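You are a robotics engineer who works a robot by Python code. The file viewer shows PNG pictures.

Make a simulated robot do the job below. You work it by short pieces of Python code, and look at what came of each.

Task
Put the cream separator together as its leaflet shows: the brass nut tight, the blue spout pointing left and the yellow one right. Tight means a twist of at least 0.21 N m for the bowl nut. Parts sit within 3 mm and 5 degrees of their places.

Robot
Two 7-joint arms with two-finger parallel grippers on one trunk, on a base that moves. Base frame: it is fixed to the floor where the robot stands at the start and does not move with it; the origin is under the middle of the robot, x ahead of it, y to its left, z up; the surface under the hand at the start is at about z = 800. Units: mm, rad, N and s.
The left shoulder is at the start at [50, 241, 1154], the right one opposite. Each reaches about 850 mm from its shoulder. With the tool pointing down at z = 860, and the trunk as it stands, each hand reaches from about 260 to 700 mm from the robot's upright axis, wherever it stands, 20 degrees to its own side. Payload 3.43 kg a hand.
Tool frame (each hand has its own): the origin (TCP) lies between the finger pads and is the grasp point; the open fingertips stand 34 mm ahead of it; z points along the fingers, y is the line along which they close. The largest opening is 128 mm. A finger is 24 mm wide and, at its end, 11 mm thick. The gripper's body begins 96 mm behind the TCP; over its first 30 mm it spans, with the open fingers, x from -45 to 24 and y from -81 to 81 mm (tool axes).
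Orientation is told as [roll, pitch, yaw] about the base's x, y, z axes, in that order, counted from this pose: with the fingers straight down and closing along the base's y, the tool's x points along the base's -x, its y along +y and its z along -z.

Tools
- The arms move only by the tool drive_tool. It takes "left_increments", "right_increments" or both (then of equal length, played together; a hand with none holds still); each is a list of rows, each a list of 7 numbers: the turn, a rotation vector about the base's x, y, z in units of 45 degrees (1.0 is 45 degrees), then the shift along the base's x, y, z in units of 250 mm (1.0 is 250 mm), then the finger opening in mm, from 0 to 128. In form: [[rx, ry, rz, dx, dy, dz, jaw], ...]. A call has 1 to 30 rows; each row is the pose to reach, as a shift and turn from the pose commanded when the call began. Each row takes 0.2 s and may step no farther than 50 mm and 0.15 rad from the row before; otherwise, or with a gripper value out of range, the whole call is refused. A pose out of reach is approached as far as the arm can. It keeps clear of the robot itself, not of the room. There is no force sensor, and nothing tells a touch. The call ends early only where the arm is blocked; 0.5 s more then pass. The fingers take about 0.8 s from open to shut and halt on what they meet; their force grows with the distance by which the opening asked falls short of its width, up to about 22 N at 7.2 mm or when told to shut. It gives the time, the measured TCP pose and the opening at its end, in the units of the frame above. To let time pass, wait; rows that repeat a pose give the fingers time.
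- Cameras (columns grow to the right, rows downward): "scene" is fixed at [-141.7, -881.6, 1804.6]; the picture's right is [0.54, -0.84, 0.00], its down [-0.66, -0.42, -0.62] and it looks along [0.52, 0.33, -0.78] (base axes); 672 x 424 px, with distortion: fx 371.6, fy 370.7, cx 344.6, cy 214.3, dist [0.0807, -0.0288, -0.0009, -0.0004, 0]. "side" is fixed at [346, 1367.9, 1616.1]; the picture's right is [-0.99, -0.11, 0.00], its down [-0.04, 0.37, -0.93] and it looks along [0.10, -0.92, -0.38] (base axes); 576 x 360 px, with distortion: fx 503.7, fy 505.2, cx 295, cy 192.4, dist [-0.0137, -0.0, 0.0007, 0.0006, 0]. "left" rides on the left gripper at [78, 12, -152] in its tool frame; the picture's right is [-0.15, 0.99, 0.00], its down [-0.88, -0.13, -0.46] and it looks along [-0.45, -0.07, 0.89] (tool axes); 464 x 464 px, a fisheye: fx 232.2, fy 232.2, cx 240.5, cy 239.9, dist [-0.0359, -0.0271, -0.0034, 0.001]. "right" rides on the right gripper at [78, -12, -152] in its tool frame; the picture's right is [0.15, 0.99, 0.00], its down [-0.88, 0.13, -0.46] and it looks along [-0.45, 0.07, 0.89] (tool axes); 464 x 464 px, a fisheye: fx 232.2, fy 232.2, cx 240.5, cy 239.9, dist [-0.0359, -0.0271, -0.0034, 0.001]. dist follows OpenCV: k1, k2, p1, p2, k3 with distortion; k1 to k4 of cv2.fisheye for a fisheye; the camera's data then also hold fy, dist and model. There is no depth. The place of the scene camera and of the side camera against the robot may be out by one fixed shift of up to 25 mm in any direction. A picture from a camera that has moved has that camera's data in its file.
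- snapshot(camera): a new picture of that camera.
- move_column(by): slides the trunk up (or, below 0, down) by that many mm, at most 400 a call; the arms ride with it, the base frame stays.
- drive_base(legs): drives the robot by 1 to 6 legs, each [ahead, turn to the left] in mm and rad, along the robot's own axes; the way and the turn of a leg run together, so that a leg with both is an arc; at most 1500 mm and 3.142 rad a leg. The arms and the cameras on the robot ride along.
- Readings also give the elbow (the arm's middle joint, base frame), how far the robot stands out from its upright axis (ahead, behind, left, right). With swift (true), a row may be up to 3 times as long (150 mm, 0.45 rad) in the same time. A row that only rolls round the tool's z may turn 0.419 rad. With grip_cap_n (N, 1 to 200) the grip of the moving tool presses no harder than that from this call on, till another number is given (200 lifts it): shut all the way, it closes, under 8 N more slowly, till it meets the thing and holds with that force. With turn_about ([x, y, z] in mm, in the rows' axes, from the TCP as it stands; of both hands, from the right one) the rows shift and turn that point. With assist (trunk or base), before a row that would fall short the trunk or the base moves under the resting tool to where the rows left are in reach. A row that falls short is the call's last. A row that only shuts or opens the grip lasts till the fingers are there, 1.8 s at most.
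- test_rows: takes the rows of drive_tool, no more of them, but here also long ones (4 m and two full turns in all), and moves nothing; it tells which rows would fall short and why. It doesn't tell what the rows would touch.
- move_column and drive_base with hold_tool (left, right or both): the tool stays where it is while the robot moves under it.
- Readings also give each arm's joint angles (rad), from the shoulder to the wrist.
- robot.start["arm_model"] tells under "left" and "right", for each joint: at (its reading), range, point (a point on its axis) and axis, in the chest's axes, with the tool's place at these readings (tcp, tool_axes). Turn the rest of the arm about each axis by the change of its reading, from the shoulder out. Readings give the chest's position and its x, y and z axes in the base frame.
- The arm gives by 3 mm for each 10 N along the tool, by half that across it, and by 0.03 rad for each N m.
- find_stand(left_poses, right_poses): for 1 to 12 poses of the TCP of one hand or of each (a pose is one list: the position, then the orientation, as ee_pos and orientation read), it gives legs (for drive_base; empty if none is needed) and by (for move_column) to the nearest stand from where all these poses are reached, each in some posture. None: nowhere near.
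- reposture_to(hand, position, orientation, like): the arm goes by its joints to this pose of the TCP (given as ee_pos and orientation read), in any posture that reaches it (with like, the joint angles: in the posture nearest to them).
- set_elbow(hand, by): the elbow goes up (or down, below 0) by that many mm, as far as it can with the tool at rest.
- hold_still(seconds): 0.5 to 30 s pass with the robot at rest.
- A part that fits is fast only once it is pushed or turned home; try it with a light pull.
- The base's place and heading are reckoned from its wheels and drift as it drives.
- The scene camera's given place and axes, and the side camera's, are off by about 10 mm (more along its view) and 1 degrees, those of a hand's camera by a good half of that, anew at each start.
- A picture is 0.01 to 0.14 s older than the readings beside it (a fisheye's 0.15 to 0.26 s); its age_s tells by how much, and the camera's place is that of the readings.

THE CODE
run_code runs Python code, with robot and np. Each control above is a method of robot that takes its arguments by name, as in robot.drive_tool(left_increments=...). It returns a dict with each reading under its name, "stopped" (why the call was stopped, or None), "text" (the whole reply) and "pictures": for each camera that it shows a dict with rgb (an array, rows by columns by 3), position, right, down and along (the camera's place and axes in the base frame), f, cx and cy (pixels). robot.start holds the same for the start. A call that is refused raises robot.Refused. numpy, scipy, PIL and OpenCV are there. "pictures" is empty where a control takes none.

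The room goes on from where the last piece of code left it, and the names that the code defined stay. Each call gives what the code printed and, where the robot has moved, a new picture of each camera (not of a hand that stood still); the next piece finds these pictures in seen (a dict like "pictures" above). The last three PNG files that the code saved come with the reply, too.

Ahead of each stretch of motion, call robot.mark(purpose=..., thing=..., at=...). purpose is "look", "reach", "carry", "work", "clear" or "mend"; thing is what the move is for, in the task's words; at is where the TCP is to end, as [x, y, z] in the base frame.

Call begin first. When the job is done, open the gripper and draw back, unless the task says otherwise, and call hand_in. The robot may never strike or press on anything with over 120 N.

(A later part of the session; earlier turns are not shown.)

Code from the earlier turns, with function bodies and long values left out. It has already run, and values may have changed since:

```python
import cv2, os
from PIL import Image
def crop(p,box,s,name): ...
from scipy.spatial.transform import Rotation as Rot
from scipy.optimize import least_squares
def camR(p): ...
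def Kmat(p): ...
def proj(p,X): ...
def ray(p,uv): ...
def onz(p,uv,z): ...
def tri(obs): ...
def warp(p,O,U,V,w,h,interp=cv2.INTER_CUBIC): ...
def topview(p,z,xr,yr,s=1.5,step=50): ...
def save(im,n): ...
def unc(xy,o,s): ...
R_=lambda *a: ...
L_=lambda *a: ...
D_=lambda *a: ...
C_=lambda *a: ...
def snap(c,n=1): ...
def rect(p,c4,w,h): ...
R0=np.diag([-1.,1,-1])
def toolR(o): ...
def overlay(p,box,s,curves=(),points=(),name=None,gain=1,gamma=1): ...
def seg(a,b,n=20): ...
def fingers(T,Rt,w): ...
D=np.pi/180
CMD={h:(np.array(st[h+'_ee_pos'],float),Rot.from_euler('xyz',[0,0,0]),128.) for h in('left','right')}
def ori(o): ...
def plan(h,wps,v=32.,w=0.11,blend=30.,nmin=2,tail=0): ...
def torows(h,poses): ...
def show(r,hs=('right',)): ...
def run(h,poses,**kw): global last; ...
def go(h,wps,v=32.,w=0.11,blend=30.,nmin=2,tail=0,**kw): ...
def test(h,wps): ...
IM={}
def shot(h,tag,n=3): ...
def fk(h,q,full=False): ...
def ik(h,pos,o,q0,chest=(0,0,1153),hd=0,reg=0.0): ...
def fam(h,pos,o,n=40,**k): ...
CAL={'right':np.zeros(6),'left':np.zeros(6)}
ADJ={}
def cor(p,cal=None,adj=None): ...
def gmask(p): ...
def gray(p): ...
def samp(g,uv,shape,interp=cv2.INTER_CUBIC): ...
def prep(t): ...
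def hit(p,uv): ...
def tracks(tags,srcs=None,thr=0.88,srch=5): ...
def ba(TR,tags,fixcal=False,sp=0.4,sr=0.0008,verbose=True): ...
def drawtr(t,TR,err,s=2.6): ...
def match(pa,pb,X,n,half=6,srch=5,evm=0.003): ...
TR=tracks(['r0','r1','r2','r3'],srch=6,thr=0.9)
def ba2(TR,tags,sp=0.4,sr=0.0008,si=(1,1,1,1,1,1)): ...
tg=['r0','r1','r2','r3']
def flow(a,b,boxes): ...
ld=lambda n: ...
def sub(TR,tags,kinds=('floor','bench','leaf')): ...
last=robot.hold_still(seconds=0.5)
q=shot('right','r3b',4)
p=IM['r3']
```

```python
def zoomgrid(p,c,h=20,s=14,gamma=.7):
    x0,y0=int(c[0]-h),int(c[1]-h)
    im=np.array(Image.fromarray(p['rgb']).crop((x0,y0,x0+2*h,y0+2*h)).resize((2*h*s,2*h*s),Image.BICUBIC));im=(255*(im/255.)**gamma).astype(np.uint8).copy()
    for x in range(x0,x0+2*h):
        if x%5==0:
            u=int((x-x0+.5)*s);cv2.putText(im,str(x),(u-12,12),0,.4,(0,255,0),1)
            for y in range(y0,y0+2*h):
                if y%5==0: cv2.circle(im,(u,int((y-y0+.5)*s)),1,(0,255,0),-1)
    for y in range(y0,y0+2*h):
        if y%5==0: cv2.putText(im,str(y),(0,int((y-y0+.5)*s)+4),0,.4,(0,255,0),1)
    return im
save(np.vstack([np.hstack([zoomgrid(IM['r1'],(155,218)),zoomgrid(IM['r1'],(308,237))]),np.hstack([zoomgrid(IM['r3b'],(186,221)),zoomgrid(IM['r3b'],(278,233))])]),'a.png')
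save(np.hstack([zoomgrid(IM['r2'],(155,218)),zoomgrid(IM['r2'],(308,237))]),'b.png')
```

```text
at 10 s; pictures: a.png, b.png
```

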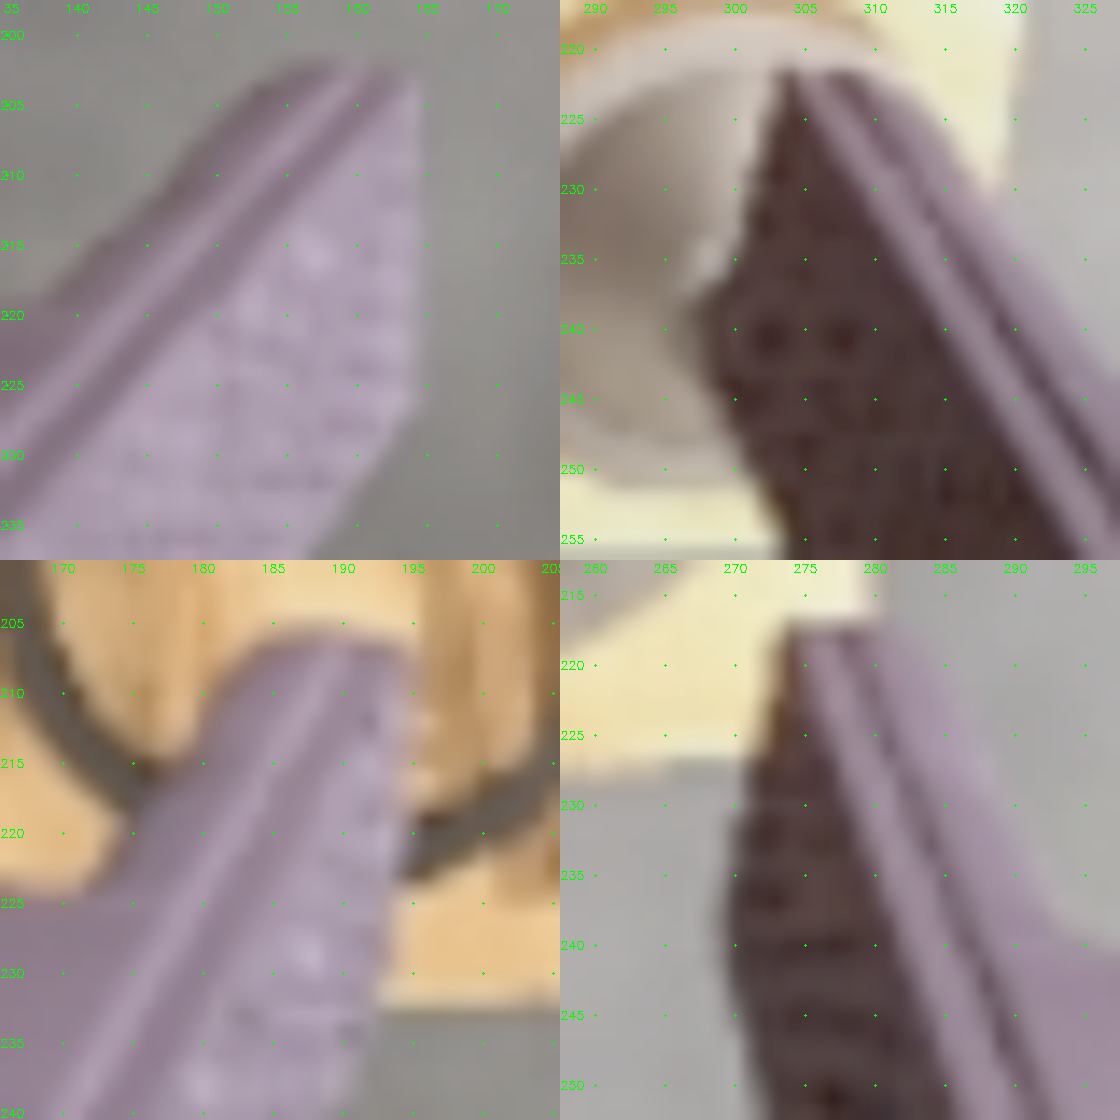

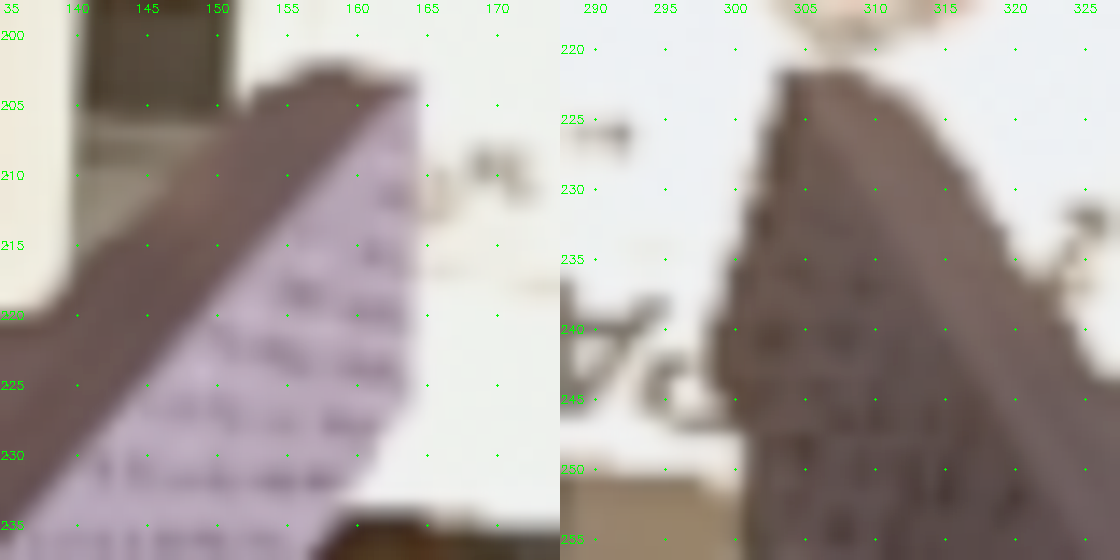

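```python
def mount(h):
    ps=[p for p in IM.values() if p['cam']==h]
    t=np.mean([toolR(p['rd'][h+'_orientation']).T@(p['position']-p['rd'][h+'_ee_pos']) for p in ps],0)
    R=Rot.from_matrix([camR(p)@toolR(p['rd'][h+'_orientation']) for p in ps]).mean().as_matrix()
    return t,R
MT={h:mount(h) for h in('right','left')};print(MT)
def toolcam(h,cal=None):
    p=dict(IM['r0' if h=='right' else 'l0']);t,R=MT[h];p['position']=t;p['right'],p['down'],p['along']=R
    return cor(p,cal,np.zeros(6))
FP={'right':[(128,-1,1,164.3,202.7),(128,-1,-1,163.9,226.2),(128,1,1,303.2,221.4),(128,1,-1,297.6,242.5),(69.8,-1,1,195,206.8),(69.8,-1,-1,193.2,229.5),(69.8,1,1,273.3,216.9),(69.8,1,-1,269.2,239.3)],'left':[]}
def fres(h,cal,g):
    F=np.array(FP[h]);X=np.c_[F[:,2]*g[0],F[:,1]*(F[:,0]/2+g[1]),np.full(len(F),g[2])]
    return (proj(toolcam(h,cal),X)-F[:,3:]).ravel()
LOOSE={'r1'}
GEO=np.array([11,0,34.])
def ba(TR,tags,fixcal=False,sp=0.4,sr=0.0008,verbose=True,fing=True):
    global GEO
    cams=sorted({IM[t]['cam'] for t in tags})
    idx={t:[i for i,tr in enumerate(TR) if t in tr[2]] for t in tags};UV={t:np.array([TR[i][2][t] for i in idx[t]]) for t in tags}
    X0=np.array([tr[1] for tr in TR]);nc=6*len(cams)
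    fl=np.array([tr[0]=='floor' for tr in TR])
    def pts(x):
        Pc={t:cor(IM[t],x[6*cams.index(IM[t]['cam']):][:6],x[nc+6*k:][:6]) for k,t in enumerate(tags)}
        A=np.zeros((len(TR),3,3));b=np.zeros((len(TR),3))
        for t in tags:
            if not idx[t]: continue
            d=ray(Pc[t],UV[t]);wt=1/np.sum((X0[idx[t]]-Pc[t]['position'])**2,1)
            M=(np.eye(3)-d[:,:,None]*d[:,None,:])*wt[:,None,None];A[idx[t]]+=M;b[idx[t]]+=M@Pc[t]['position']
        A[fl,2,2]+=1e-4
        return Pc,np.linalg.solve(A+1e-13*np.eye(3),(b+1e-13*X0)[:,:,None])[:,:,0]
    c0=np.concatenate([CAL[c] for c in cams]);sg=np.concatenate([np.array([sr]*3+[sp]*3)*(15 if t in LOOSE else 1) for t in tags])
    def res(x):
        Pc,X=pts(x);r=np.concatenate([((proj(Pc[t],X[idx[t]])-UV[t])/0.25).ravel() for t in tags if idx[t]])
        pr=np.r_[((x[:nc]-c0)/np.tile([1e-6]*3+[1e-3]*3,len(cams)) if fixcal else x[:nc]/np.tile([.01]*3+[4]*3,len(cams))),x[nc:-3]/sg,(x[-3:]-[11,0,34])/[2,.7,1.]]
        r=np.sign(r)*np.sqrt(2*np.log1p(r*r/2))
        f=[fres(c,x[6*k:6*k+6],x[-3:])/.4 for k,c in enumerate(cams) if FP[c] and fing]
        return np.concatenate([r,pr]+f)
    x0=np.r_[c0,np.concatenate([ADJ.get(t,np.zeros(6)) for t in tags]),GEO]
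    s=least_squares(res,x0,x_scale=np.r_[np.tile([.002]*3+[1]*3,len(x0)//6),1,1,1],max_nfev=40)
    Pc,X=pts(s.x);cov=np.linalg.inv(s.jac.T@s.jac);GEO=s.x[-3:]
    err=np.zeros(len(TR))
    for t in tags:
        if idx[t]: err[idx[t]]=np.maximum(err[idx[t]],np.linalg.norm(proj(Pc[t],X[idx[t]])-UV[t],axis=1))
    if verbose:
        for k,c in enumerate(cams):
            print(c,'rot deg',s.x[6*k:6*k+3]/D,'t',s.x[6*k+3:6*k+6],'sd',np.sqrt(np.diag(cov))[6*k:6*k+6]*[1/D,1/D,1/D,1,1,1])
            if FP[c]: print(' geo',GEO,'fres',np.round(fres(c,s.x[6*k:6*k+6],GEO),1))
        for k,t in enumerate(tags): print(t,len(idx[t]),s.x[nc+6*k:][:6]*[1/D,1/D,1/D,1,1,1])
        print('median err',np.median(err),'n>1px',(err>1).sum(),len(err))
    for k,c in enumerate(cams): CAL[c]=s.x[6*k:6*k+6].copy()
    for k,t in enumerate(tags): ADJ[t]=s.x[nc+6*k:][:6].copy()
    return X,err
CAL['right']=np.zeros(6);ADJ.clear()
tg=['r0','r1','r2','r3b']
TR=[(k,X,{('r3b' if t=='r3' else t):v for t,v in ob.items()}) for k,X,ob in TR]
X,err=ba(TR,tg,fing=False)
X,err=ba(TR,tg)
ZB=797.;TR=tracks(tg,srch=5,thr=0.9);X,err=ba(TR,tg)
z=np.array([X[i][2] for i in range(len(TR)) if TR[i][0]=='bench' and err[i]<.5]);print(np.percentile(z,[5,10,25,50,75,90]))
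print(toolcam('right')['position'])
```

```text
{'right': (array([  76.1  ,  -11.244, -152.203]), array([[ 0.148,  0.989, -0.001],
       [-0.88 ,  0.131, -0.456],
       [-0.451,  0.068,  0.89 ]])), 'left': (array([  76.252,   12.1  , -151.524]), array([[-0.147,  0.989,  0.001],
       [-0.881, -0.13 , -0.455],
       [-0.45 , -0.067,  0.89 ]]))}
right rot deg [-0.072  0.187 -0.112] t [  5.659   0.935 -12.82 ] sd [0.131 0.073 0.086 1.995 0.935 0.706]
 geo [11.  0. 34.] fres [ 3.7 -0.7  3.6 -2.6  0.4 -1.   0.4 -1.7  3.4 -1.4  3.5 -2.2  0.8 -1.2  0.2 -2.4]
r0 119 [-0.034  0.007  0.007 -0.11  -0.022 -0.055]
r1 190 [-0.526 -0.89  -0.224 -3.542  0.223  1.964]
r2 48 [-0.017  0.027 -0.015 -0.248 -0.02  -0.211]
r3b 148 [ 0.053 -0.029  0.008  0.431  0.05   0.129]
median err 0.13101234132021872 n>1px 26 232
right rot deg [-0.07   0.2   -0.217] t [  7.582  -0.229 -12.574] sd [0.112 0.068 0.069 0.305 0.508 0.617]
 geo [11.534  1.182 33.029] fres [ 0.2  0.3  0.2 -0.5  0.1  0.1 -0.1  0.5 -0.2 -0.4  0.1 -0.1  0.3 -0.  -0.5 -0.1]
r0 119 [-0.003 -0.005  0.005 -0.019  0.102 -0.   ]
r1 190 [-0.526 -0.893 -0.224 -3.627  0.037  1.791]
r2 48 [-0.027  0.035 -0.006 -0.421 -0.033 -0.366]
r3b 148 [ 0.038 -0.022  0.019  0.496  0.076  0.134]
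median err 0.132634538345905 n>1px 25 232
right rot deg [-0.018  0.169 -0.215] t [  7.459  -0.42  -12.604] sd [0.112 0.068 0.069 0.304 0.507 0.618]
 geo [11.538  1.185 33.024] fres [ 0.2  0.3  0.2 -0.5  0.1  0.1 -0.2  0.5 -0.1 -0.4  0.1 -0.1  0.3  0.  -0.5 -0.1]
r0 115 [ 0.005  0.004  0.005 -0.09   0.159 -0.026]
r1 180 [-0.542 -0.907 -0.236 -3.801  0.265  1.967]
r2 51 [-0.028  0.035 -0.001 -0.456 -0.008 -0.394]
r3b 150 [ 0.031 -0.031  0.014  0.578 -0.011  0.184]
median err 0.13363256108192384 n>1px 27 229
[797.263 801.931 805.406 815.512 826.418 833.441]
[  83.255   -4.781 -163.236]
at 10 s; pictures: none, as the robot has not moved
```

```python
def circ(c,r,n=72,a0=0,a1=360):
    a=np.linspace(a0,a1,n,endpoint=(a1-a0<360))*D;return np.c_[c[0]+r*np.cos(a),c[1]+r*np.sin(a),np.full(n,c[2])]
def edges(p,X,Nrm,srch=2.5,pol=0,thr=6,mask=True):
    """X points, Nrm outward 3D normals; sub-pixel edge along the image normal"""
    uv=proj(p,X);tg=np.cross(Nrm,[0,0,1.]) if Nrm.shape[1]==3 else None
    t2=proj(p,X+tg*.2)-uv;n2=np.c_[t2[:,1],-t2[:,0]];n2/=np.linalg.norm(n2,axis=1)[:,None]
    n2*=np.sign(np.sum(n2*(proj(p,X+Nrm*.2)-uv),1))[:,None]
    s=np.arange(-srch-.5,srch+.51,.125);Q=(uv[:,None]+s[None,:,None]*n2[:,None]).reshape(-1,2)
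    im=p['rgb'].astype(np.float32);pr=np.stack([samp(im[...,k].copy(),Q,(len(X),len(s))) for k in range(3)],-1)
    g=pr[:,8:]-pr[:,:-8];sg=s[4:-4]
    m=np.linalg.norm(g,axis=2)/1.73 if pol==0 else pol*g.mean(2)
    i=m.argmax(1);ok=(i>0)&(i<len(sg)-1)&(m.max(1)>thr)
    if mask and '_m' in p: ok&=samp(p['_m'],uv,(len(X),1),cv2.INTER_NEAREST)[:,0]>0
    w=np.clip(m-.7*m.max(1)[:,None],0,None)*(np.abs(sg[None]-sg[i][:,None])<1);d=(w*sg).sum(1)/np.maximum(w.sum(1),1e-9)
    return uv+d[:,None]*n2,n2,ok
def fitcirc(views,c,r,fix='',arcs=None,srch=2.5,pol=0,n=72,it=3,thr=6,mask=True,verbose=True):
    Ps=[prep(v) if isinstance(v,str) else v for v in views];x=np.r_[c,r].astype(float);fr=[i for i,k in enumerate('xyzr') if k not in fix]
    for k in range(it):
        E=[]
        for j,p in enumerate(Ps):
            a=(arcs[j] if arcs and arcs[j] else (0,360));U=circ((0,0,0),1,n,*a)
            e,n2,ok=edges(p,x[:3]+U*x[3],U,srch if k==0 else min(srch,1.5),pol,thr,mask);E.append((p,U[ok],e[ok],n2[ok]))
        def res(y):
            xx=x.copy();xx[fr]=y
            return np.concatenate([np.sum((proj(p,xx[:3]+U*xx[3])-e)*n2,1) for p,U,e,n2 in E if len(U)])
        s=least_squares(res,x[fr],loss='cauchy',f_scale=.3);x[fr]=s.x
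    if verbose: print('circle',np.round(x,2),'n',[len(e[1]) for e in E],'mad',round(float(np.median(np.abs(s.fun))),2))
    return x
def tp(*obs): return tri([(cor(t),uv) for t,uv in obs])
R3=lambda *a:('r3',unc(a,(100,80),4.5)); R0_=lambda *a:('r0',unc(a,(170,140),6)); R1=lambda *a:('r1',unc(a,(0,0),2.4))
ADJ['r3']=ADJ['r3b']
print('tube',tp(R3(678,591),R0_(720,928)))
print('A',tp(R3(76,207),R0_(445,369),R1(486,396)));print('B',tp(R3(328,137),R0_(682,475),R1(615,394)));print('C',tp(R3(633,96),R1(740,401)))
print('hood',tp(R3(105,551),R0_(290,660),R1(485,554)))
print('bNR',tp(R3(5,141),R0_(372,183),R1(431,339)));print('bFR',tp(R3(111,717),R0_(135,718),R1(451,614)))
print('nut',tp(('r3',(78.5,118.5)),R0_(239,111),R1(364,339)))
print('spindle',tp(('r0',unc((612,690),(10,100),6)),R1(203,577),('r3',unc((69,600),(0,0),2.6))))
print('bolt',tp(('r0',unc((868,547),(10,100),6)),R1(285,483),('r3',unc((146,481),(0,0),2.6))))
```

```text
tube (array([ 530.103, -257.583,  875.719]), [0.1, 0.1])
A (array([ 354.115, -384.119,  831.571]), [0.5, 0.2, 0.7])
B (array([ 378.283, -301.964,  832.203]), [0.2, 0.4, 0.6])
C (array([ 403.955, -219.972,  832.329]), [0.3, 0.3])
hood (array([ 459.702, -421.301,  841.519]), [0.5, 0.6, 0.3])
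bNR (array([ 302.859, -414.89 ,  803.177]), [0.4, 0.2, 0.5])
bFR (array([ 518.242, -480.774,  802.619]), [1.4, 0.9, 0.5])
nut (array([ 283.525, -460.945,  806.523]), [0.6, 0.6, 1.0])
spindle (array([ 391.473, -633.048,  886.895]), [1.2, 1.5, 2.3])
bolt (array([ 360.013, -567.555,  812.648]), [0.5, 1.3, 0.9])
at 10 s; pictures: none, as the robot has not moved
```

```python
V3=['r0','r1','r3b']
C={}
C['tubetop']=fitcirc(['r0','r3b'],(530,-257.6,875.5),6.5)
C['flange']=fitcirc(V3,(530,-257.6,815),36)
C['cone']=fitcirc(V3,(530,-257.6,815),28)
C['ringo']=fitcirc(V3,(506,-340,820),35,pol=1,srch=4)
C['ringi']=fitcirc(V3,(506,-340,820),29,pol=-1,srch=4)
for k,c in(('A',(354.1,-384.1)),('B',(378.3,-302)),('C',(404,-220))):
    C[k]=fitcirc(V3,(*c,815),27,pol=1);C[k+'peg']=fitcirc(V3,(*c,832),7,pol=-1);C[k+'top']=fitcirc(V3,(*c,830),13)
C['hood']=fitcirc(V3,(459.7,-421.3,810),36,pol=1);C['hoodtop']=fitcirc(V3,(459.7,-421.3,845),14);C['hoodhole']=fitcirc(V3,(459.7,-421.3,845),6,pol=1)
C['nut']=fitcirc(V3,(283.5,-461,808),17);C['nuthole']=fitcirc(V3,(283.5,-461,808),7)
C['rim']=fitcirc(V3,(391.5,-633,925),60,srch=5)
cs=[circ(c[:3],c[3],40) for c in C.values()]
overlay(cor('r3b'),(100,75,290,235),7,cs,name='a.png')
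overlay(cor('r1'),(40,120,340,280),4.6,cs,name='b.png')
overlay(cor('r0'),(70,140,330,305),5.4,cs,name='c.png')
```

```text
circle [ 531.23 -257.26  876.07    7.09] n [71, 65] mad 0.24
circle [ 529.53 -258.28  818.48   36.42] n [57, 37, 60] mad 0.19
circle [ 529.46 -258.02  819.85   28.59] n [50, 31, 69] mad 0.2
circle [ 504.54 -340.66  813.63   35.87] n [70, 71, 38] mad 0.2
circle [ 504.08 -340.89  814.02   28.63] n [59, 61, 27] mad 0.26
circle [ 353.94 -383.79  817.84   27.74] n [48, 56, 50] mad 0.15
circle [ 354.1  -383.73  832.73    5.17] n [72, 72, 69] mad 0.14
circle [ 353.81 -384.    832.64   13.19] n [46, 67, 56] mad 0.21
circle [ 379.   -302.06  816.92   27.95] n [34, 45, 42] mad 0.18
circle [ 378.96 -301.72  832.67    5.23] n [61, 72, 72] mad 0.27
circle [ 379.01 -301.82  832.54   13.3 ] n [51, 67, 69] mad 0.21
circle [ 403.66 -219.72  816.25   27.76] n [0, 58, 50] mad 0.14
circle [ 403.79 -219.54  832.64    5.31] n [0, 72, 72] mad 0.21
circle [ 403.75 -219.7   832.07   13.2 ] n [0, 71, 68] mad 0.16
circle [ 460.07 -421.89  811.11   38.74] n [58, 61, 63] mad 0.34
circle [ 459.26 -420.83  846.83   15.97] n [62, 61, 43] mad 0.32
circle [ 459.63 -419.89  843.86    5.7 ] n [72, 72, 72] mad 0.31
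circle [ 283.63 -460.31  810.23   15.68] n [72, 72, 72] mad 0.19
circle [ 283.77 -460.1   811.23    7.32] n [72, 72, 65] mad 0.12
circle [ 393.83 -637.55  914.85   59.35] n [29, 29, 41] mad 0.25
at 10 s; pictures: a.png, b.png, c.png
```

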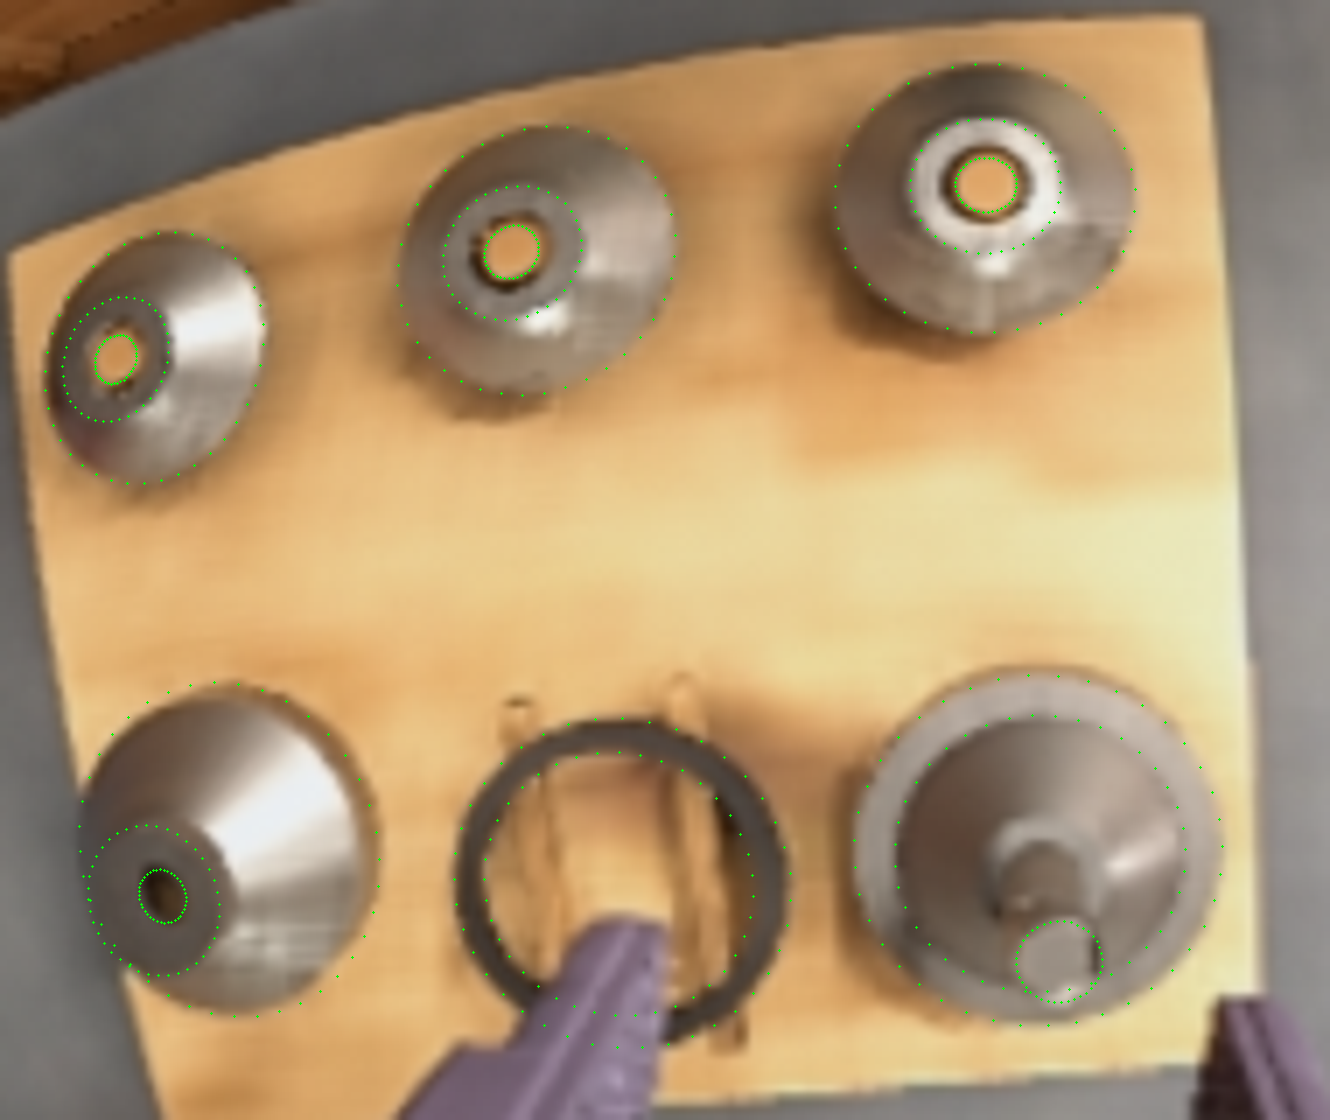

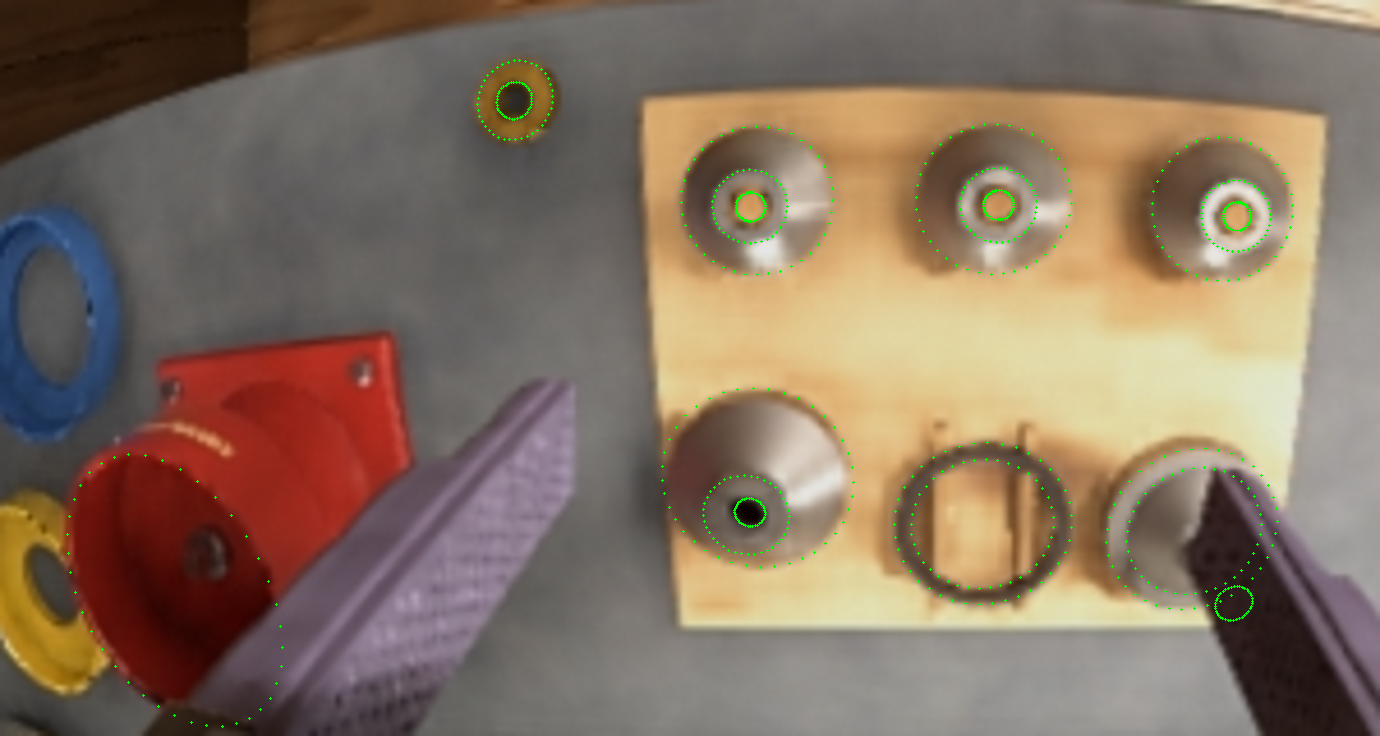

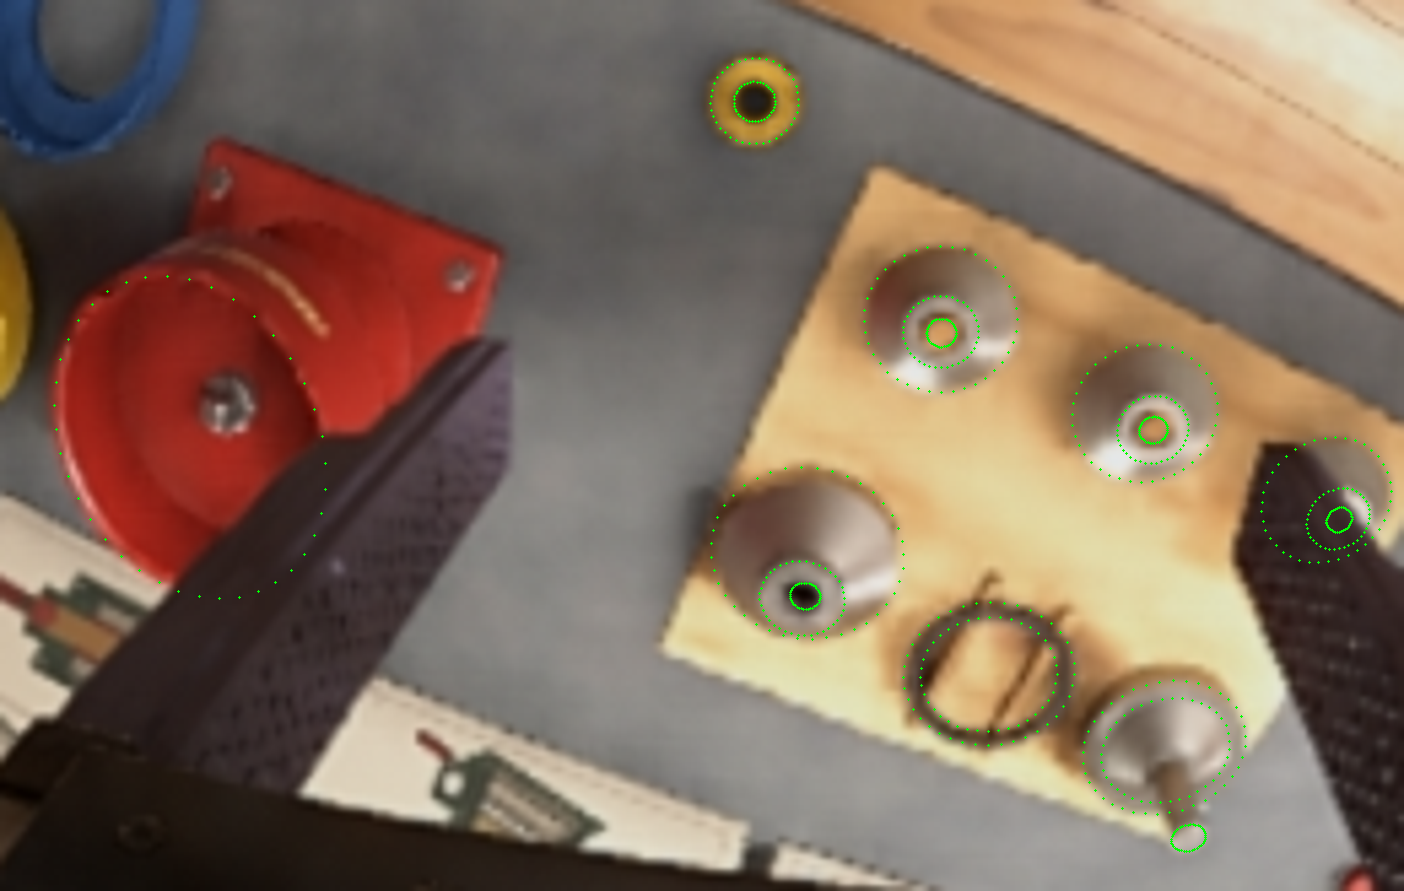

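```python
def tcp(p):
    if isinstance(p,str): p=IM[p]
    q=cor(p);tc=toolcam(p['cam']);Rt=camR(q).T@camR(tc);return q['position']-Rt@tc['position'],Rt
def ptcp(t):
    T,Rt=tcp(t);print('tcp from camera',T,Rot.from_matrix(Rt@R0).as_euler('xyz')/D)
ptcp('r3b')
print(fitcirc(['r3b'],(529.6,-258.1,836),10,fix='xy',arcs=[(90,240)]))
robot.mark(purpose='reach',thing='bowl base',at=[529.7,-258.1,879])
go('right',[((529.8,-258.2,925),-30,42),((529.8,-258.2,880),-30,36)],v=25)
p=shot('right','r4',2);ptcp('r4')
overlay(cor('r4'),(160,150,320,310),7,[circ(C[k][:3],C[k][3],40) for k in('flange','cone','tubetop','ringo')],name='a.png')
```

```text
tcp from camera [ 515.584 -271.661  963.411] [  0.079  -0.049 -29.904]
circle [ 529.6  -258.1   833.08    7.4 ] n [72] mad 0.1
[ 529.6   -258.1    833.077    7.395]
right [530.6, -257.5, 879.5] [ -0.06   0.23 -29.85] w 36.4 cmd [ 529.8 -258.2  880. ] q [1.58, 0.744, -1.702, 1.452, -1.546, 1.45, -1.915]
t 11.9 stopped None base [0.7, -0.1, -0.003] chest [0.4, 0.1, 1153.0]
tcp from camera [ 528.921 -258.722  879.234] [ -0.168   0.174 -29.964]
at 12 s; pictures: scene, right, side, a.png
```

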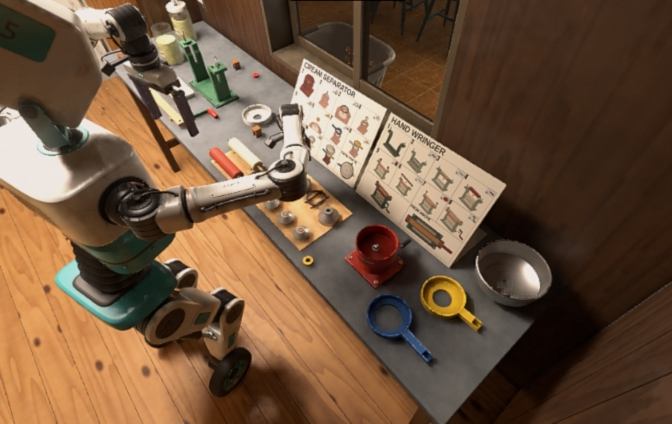

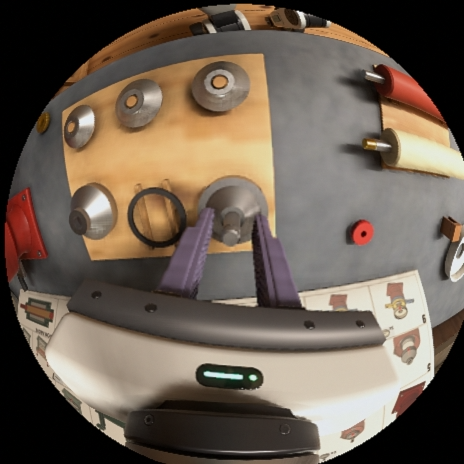

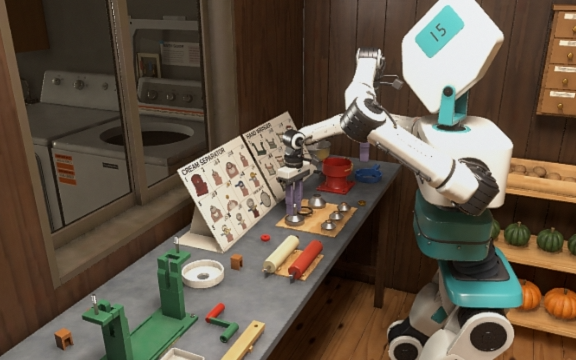

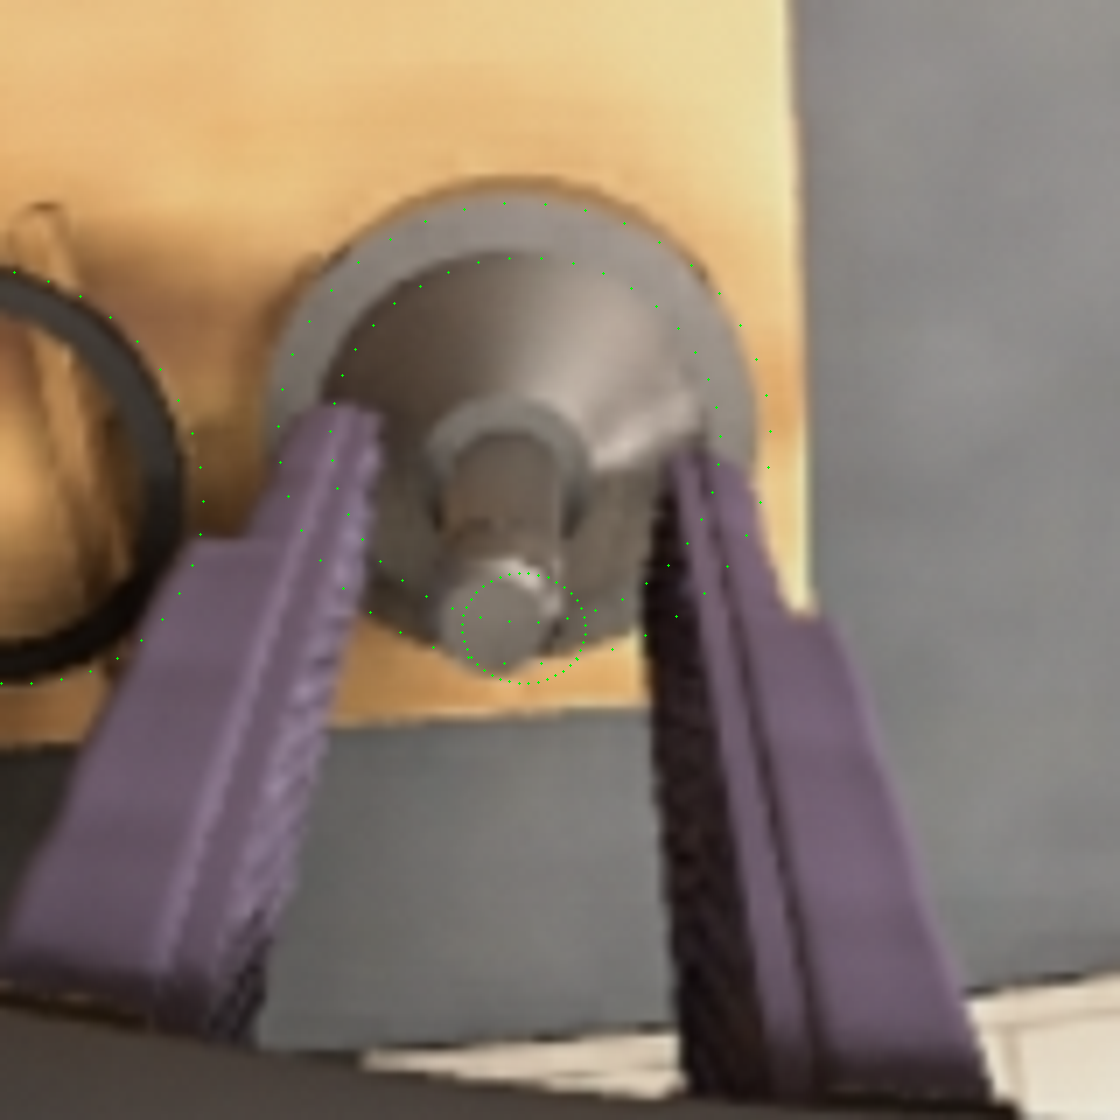

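```python
def grip(h,j,**kw):
    p,r,_=CMD[h];return run(h,[(p,r,j)],**kw)
grip('right',0)
p=shot('right','r5',2);ptcp('r5')
assert 9<last['right_gripper_width']<17
robot.mark(purpose='carry',thing='bowl base',at=[393,-636,955])
go('right',[((525,-268,960),-30,0),((470,-420,1010),-38,0),((420,-560,1015),-48,0)],blend=40)
p=shot('right','r6',3);ptcp('r6')
crop(IM['r5'],(160,150,320,310),6,'a.png');crop(p,(90,120,310,300),6,'b.png')
```

```text
right [530.5, -257.7, 879.5] [ -0.06   0.23 -29.85] w 14.2 cmd [ 529.8 -258.2  880. ] q [1.58, 0.745, -1.702, 1.452, -1.546, 1.449, -1.915]
t 12.7 stopped None base [0.7, -0.1, -0.003] chest [0.4, 0.1, 1153.0]
tcp from camera [ 528.845 -258.897  879.149] [ -0.071   0.176 -29.965]
right [421.3, -562.0, 1016.5] [  0.     0.23 -47.9 ] w 14.2 cmd [ 420. -560. 1015.] q [1.862, 1.36, -1.607, 1.354, -1.564, 1.831, -2.311]
t 16.2 stopped None base [0.7, -0.1, -0.003] chest [0.8, -0.4, 1153.1]
tcp from camera [ 420.843 -561.243 1013.176] [ -0.192   0.29  -48.046]
at 16 s; pictures: scene, right, side, a.png, b.png
```

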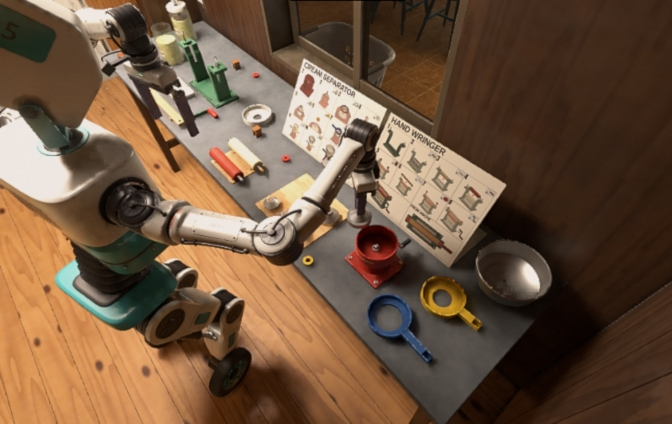

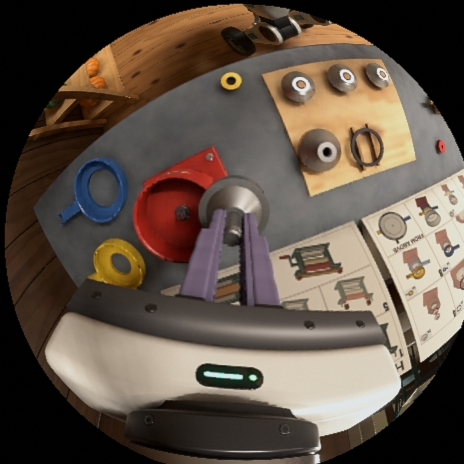

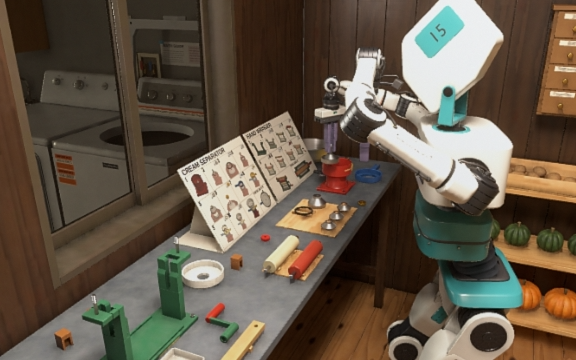

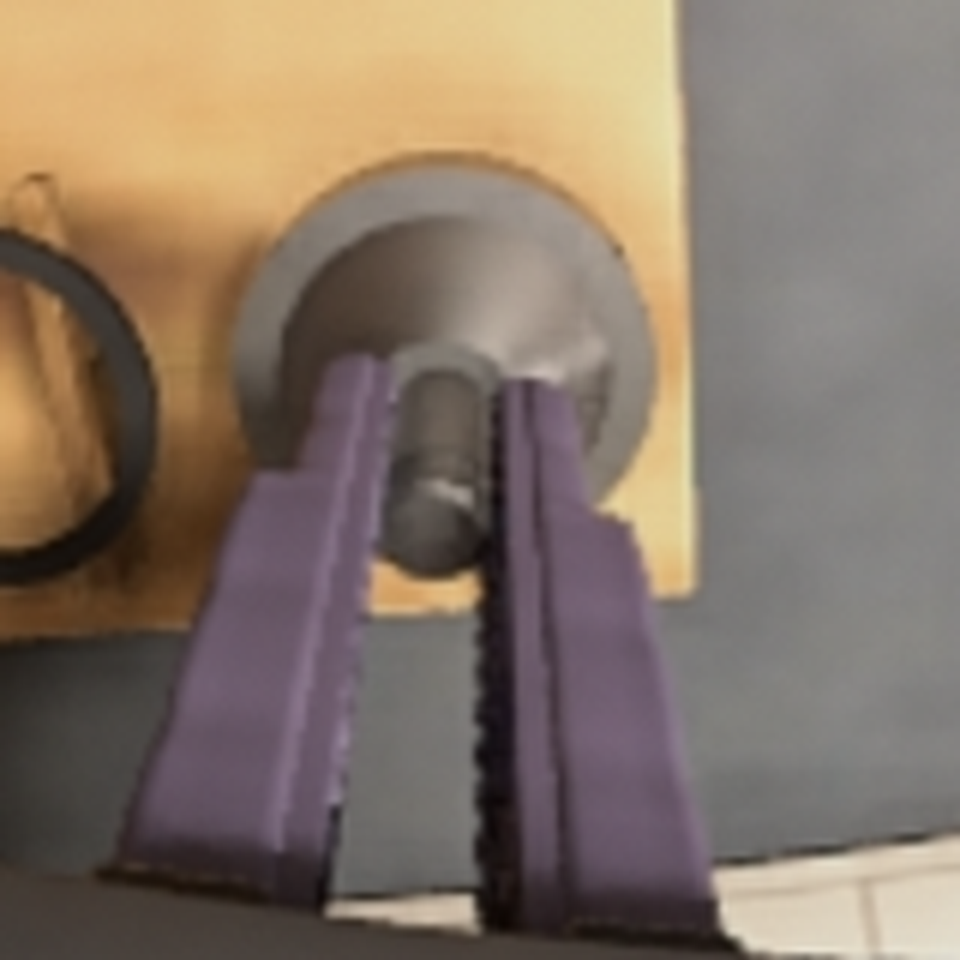

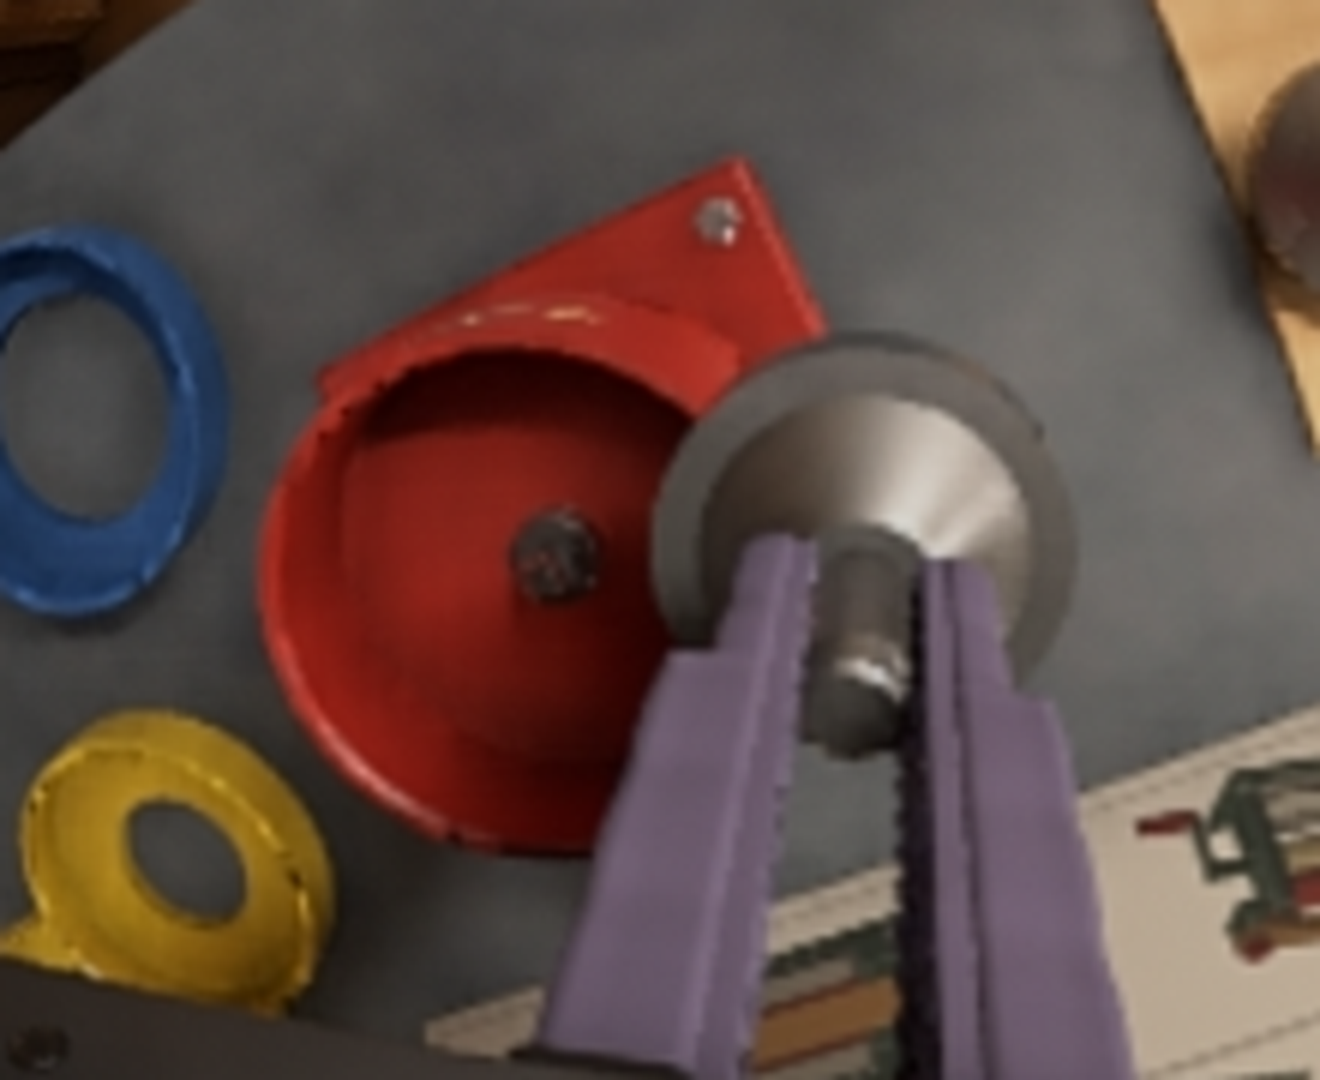

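```python
CM={'r0':None,'l0':None,'r1':((400,-345,1040),ori(-25)),'r2':((590,-300,1065),Rot.from_euler('z',-8*D)*Rot.from_euler('y',-62*D)),'r3':((515,-272,965),ori(-30)),'r3b':((515,-272,965),ori(-30)),'r4':((529.8,-258.2,880),ori(-30)),'r5':((529.8,-258.2,880),ori(-30)),'r6':((420,-560,1015),ori(-48))}
MT['right']=(np.array([76.1,-11.3,-152.3]),MT['right'][1]);MT['left']=(np.array([76.1,11.3,-152.3]),MT['left'][1])
def fuse(p,cm,wc=0.8):
    h=p['cam'];t,R=MT[h]
    if 'raw' not in p: p['raw']=(p['position'].copy(),camR(p))
    p['cm']=cm
    pos,Rc=p['raw'];U,_,Vt=np.linalg.svd(Rc);Rc=U@Vt
    Rs=[Rc.T@R,toolR(p['rd'][h+'_orientation'])];Ts=[pos-Rs[0]@t,np.array(p['rd'][h+'_ee_pos'])];W=[1,1]
    if cm is not None: Rs.append(cm[1].as_matrix()@R0);Ts.append(np.array(cm[0],float));W.append(wc)
    Rt=Rot.from_matrix(Rs).mean(W).as_matrix();T=np.average(Ts,0,W)
    p['position']=T+Rt@t;p['right'],p['down'],p['along']=R@Rt.T
for t in IM: fuse(IM[t],CM[t])
_shot=shot
def shot(h,tag,n=2,wc=0.8,held=0):
    p=_shot(h,tag,n);fuse(p,CMD[h][:2],wc);p['_g']=gray(p);p['_m']=gmask(p)
    if held: cv2.circle(p['_m'],(235,210),held,0,-1)
    return p
for t in('r4','r5','r6'): prep(t)
cv2.circle(IM['r6']['_m'],(235,210),42,0,-1)
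tg=['r0','r1','r2','r3b','r4','r6'];ADJ.clear()
TR=[tr for tr in TR if all(t in tg for t in tr[2])]
X,err=ba(TR,tg[:4],sp=.55,sr=.0012,verbose=False)
TR=tracks(tg,srch=5,thr=0.9);X,err=ba(TR,tg,sp=.55,sr=.0012)
for t in tg: print(t,end=' ');ptcp(t)
```

```text
right rot deg [-0.021  0.169 -0.234] t [  7.428  -0.045 -11.32 ] sd [0.095 0.058 0.069 0.261 0.428 0.641]
 geo [11.419  0.708 31.975] fres [-0.   0.3  0.1 -0.6  0.3  0.   0.   0.4 -0.  -0.4  0.2 -0.2  0.1 -0.1 -0.6 -0.2]
r0 141 [-0.029 -0.026 -0.003 -0.095  0.974 -0.104]
r1 226 [-0.535 -0.903 -0.203 -2.977  0.356  1.613]
r2 218 [-0.038  0.112 -0.032  0.084  0.461 -1.348]
r3b 248 [ 0.055 -0.101  0.07  -0.08   0.201  0.418]
r4 166 [ 0.074 -0.014  0.019  0.702 -0.095  0.718]
r6 254 [ 0.032  0.048 -0.017 -0.662  0.06   0.228]
median err 0.12065717181923012 n>1px 50 504
r0 tcp from camera [ 307.67  -404.222 1089.088] [ 0.02   0.011 -0.052]
r1 tcp from camera [ 398.968 -344.307 1037.419] [  0.77    0.558 -24.728]
r2 tcp from camera [ 588.461 -300.269 1063.699] [  0.443 -61.953  -8.486]
r3b tcp from camera [ 515.558 -271.968  963.841] [  0.126  -0.033 -29.855]
r4 tcp from camera [ 530.478 -257.59   878.936] [ -0.066   0.071 -29.91 ]
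r6 tcp from camera [ 420.45  -561.927 1014.724] [ -0.098   0.149 -48.017]
at 16 s; pictures: none, as the robot has not moved
```

```python
def intool(t):
    p=prep(t);tc=toolcam(p['cam']);q=dict(p)
    # tool frame with z flipped up: x ahead (-tool x), y left, z up
    q['position']=R0@tc['position'];q['right'],q['down'],q['along']=camR(tc)@R0; q.pop('_m'); return q
H=fitcirc(['r6','r0','r3b'],(393.5,-636,915),59.5,arcs=[(-170,-20),(-150,-30),(-150,-30)],srch=3,pol=0)
Hi=fitcirc(['r6'],(393.5,-636,915),56,fix='xyz',arcs=[(90,190)],srch=3)
Sp=fitcirc(['r6','r0','r1'],(393.5,-636,880),11,srch=3)
q=intool('r6')
hb=fitcirc([q],(0,0,-60.5),28.6,fix='r',arcs=[(90,270)]);hb2=fitcirc([q],(0,0,-60.5),36.4,fix='z',arcs=[(70,290)]);hb3=fitcirc([q],(0,0,-60.5),28.6,fix='z',arcs=[(80,280)])
q=intool('r5');fitcirc([q],(0,0,-60.5),28.6,fix='z',arcs=[(80,280)])
fitcirc(['r0','r1','r3b','r4'],(529.6,-258,819),28.6,arcs=[None,None,None,(80,250)]);fitcirc(['r0','r1','r3b','r4'],(529.6,-258,819),36.4,arcs=[None,None,None,(80,250)])
cs=[circ(H[:3],H[3]),circ(Hi[:3],Hi[3]),circ(Sp[:3],Sp[3],20)]
a=overlay(cor('r6'),(125,160,235,270),8,cs,gamma=.6);b=overlay(cor('r0'),(75,165,165,255),8,cs,gamma=.7);c=overlay(cor('r3b'),(0,170,90,275),8,cs,gamma=.7)
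save(a,'a.png');save(np.hstack([b,c[:720]]),'b.png')
save(np.hstack([zoomgrid(IM['r6'],(182,212),12,20,.45),zoomgrid(IM['r0'],(112,215),12,20,.7),zoomgrid(IM['r1'],(84,240),12,20,.5)]),'c.png')
```

```text
circle [ 391.83 -633.8   916.77   60.23] n [50, 38, 27] mad 0.16
circle [ 393.5 -636.   915.    57.6] n [62] mad 0.17
circle [ 393.13 -635.64  883.27   11.07] n [53, 21, 13] mad 0.15
circle [  0.84   0.   -62.44  28.6 ] n [66] mad 0.11
circle [  0.66  -0.13 -60.5   36.67] n [64] mad 0.17
circle [  0.22  -0.04 -60.5   28.43] n [66] mad 0.13
circle [  0.32   0.05 -60.5   28.49] n [48] mad 0.12
circle [ 529.62 -258.38  821.15   28.48] n [48, 32, 69, 29] mad 0.17
circle [ 527.73 -258.04  821.96   36.88] n [53, 30, 69, 56] mad 0.34
at 16 s; pictures: a.png, b.png, c.png
```

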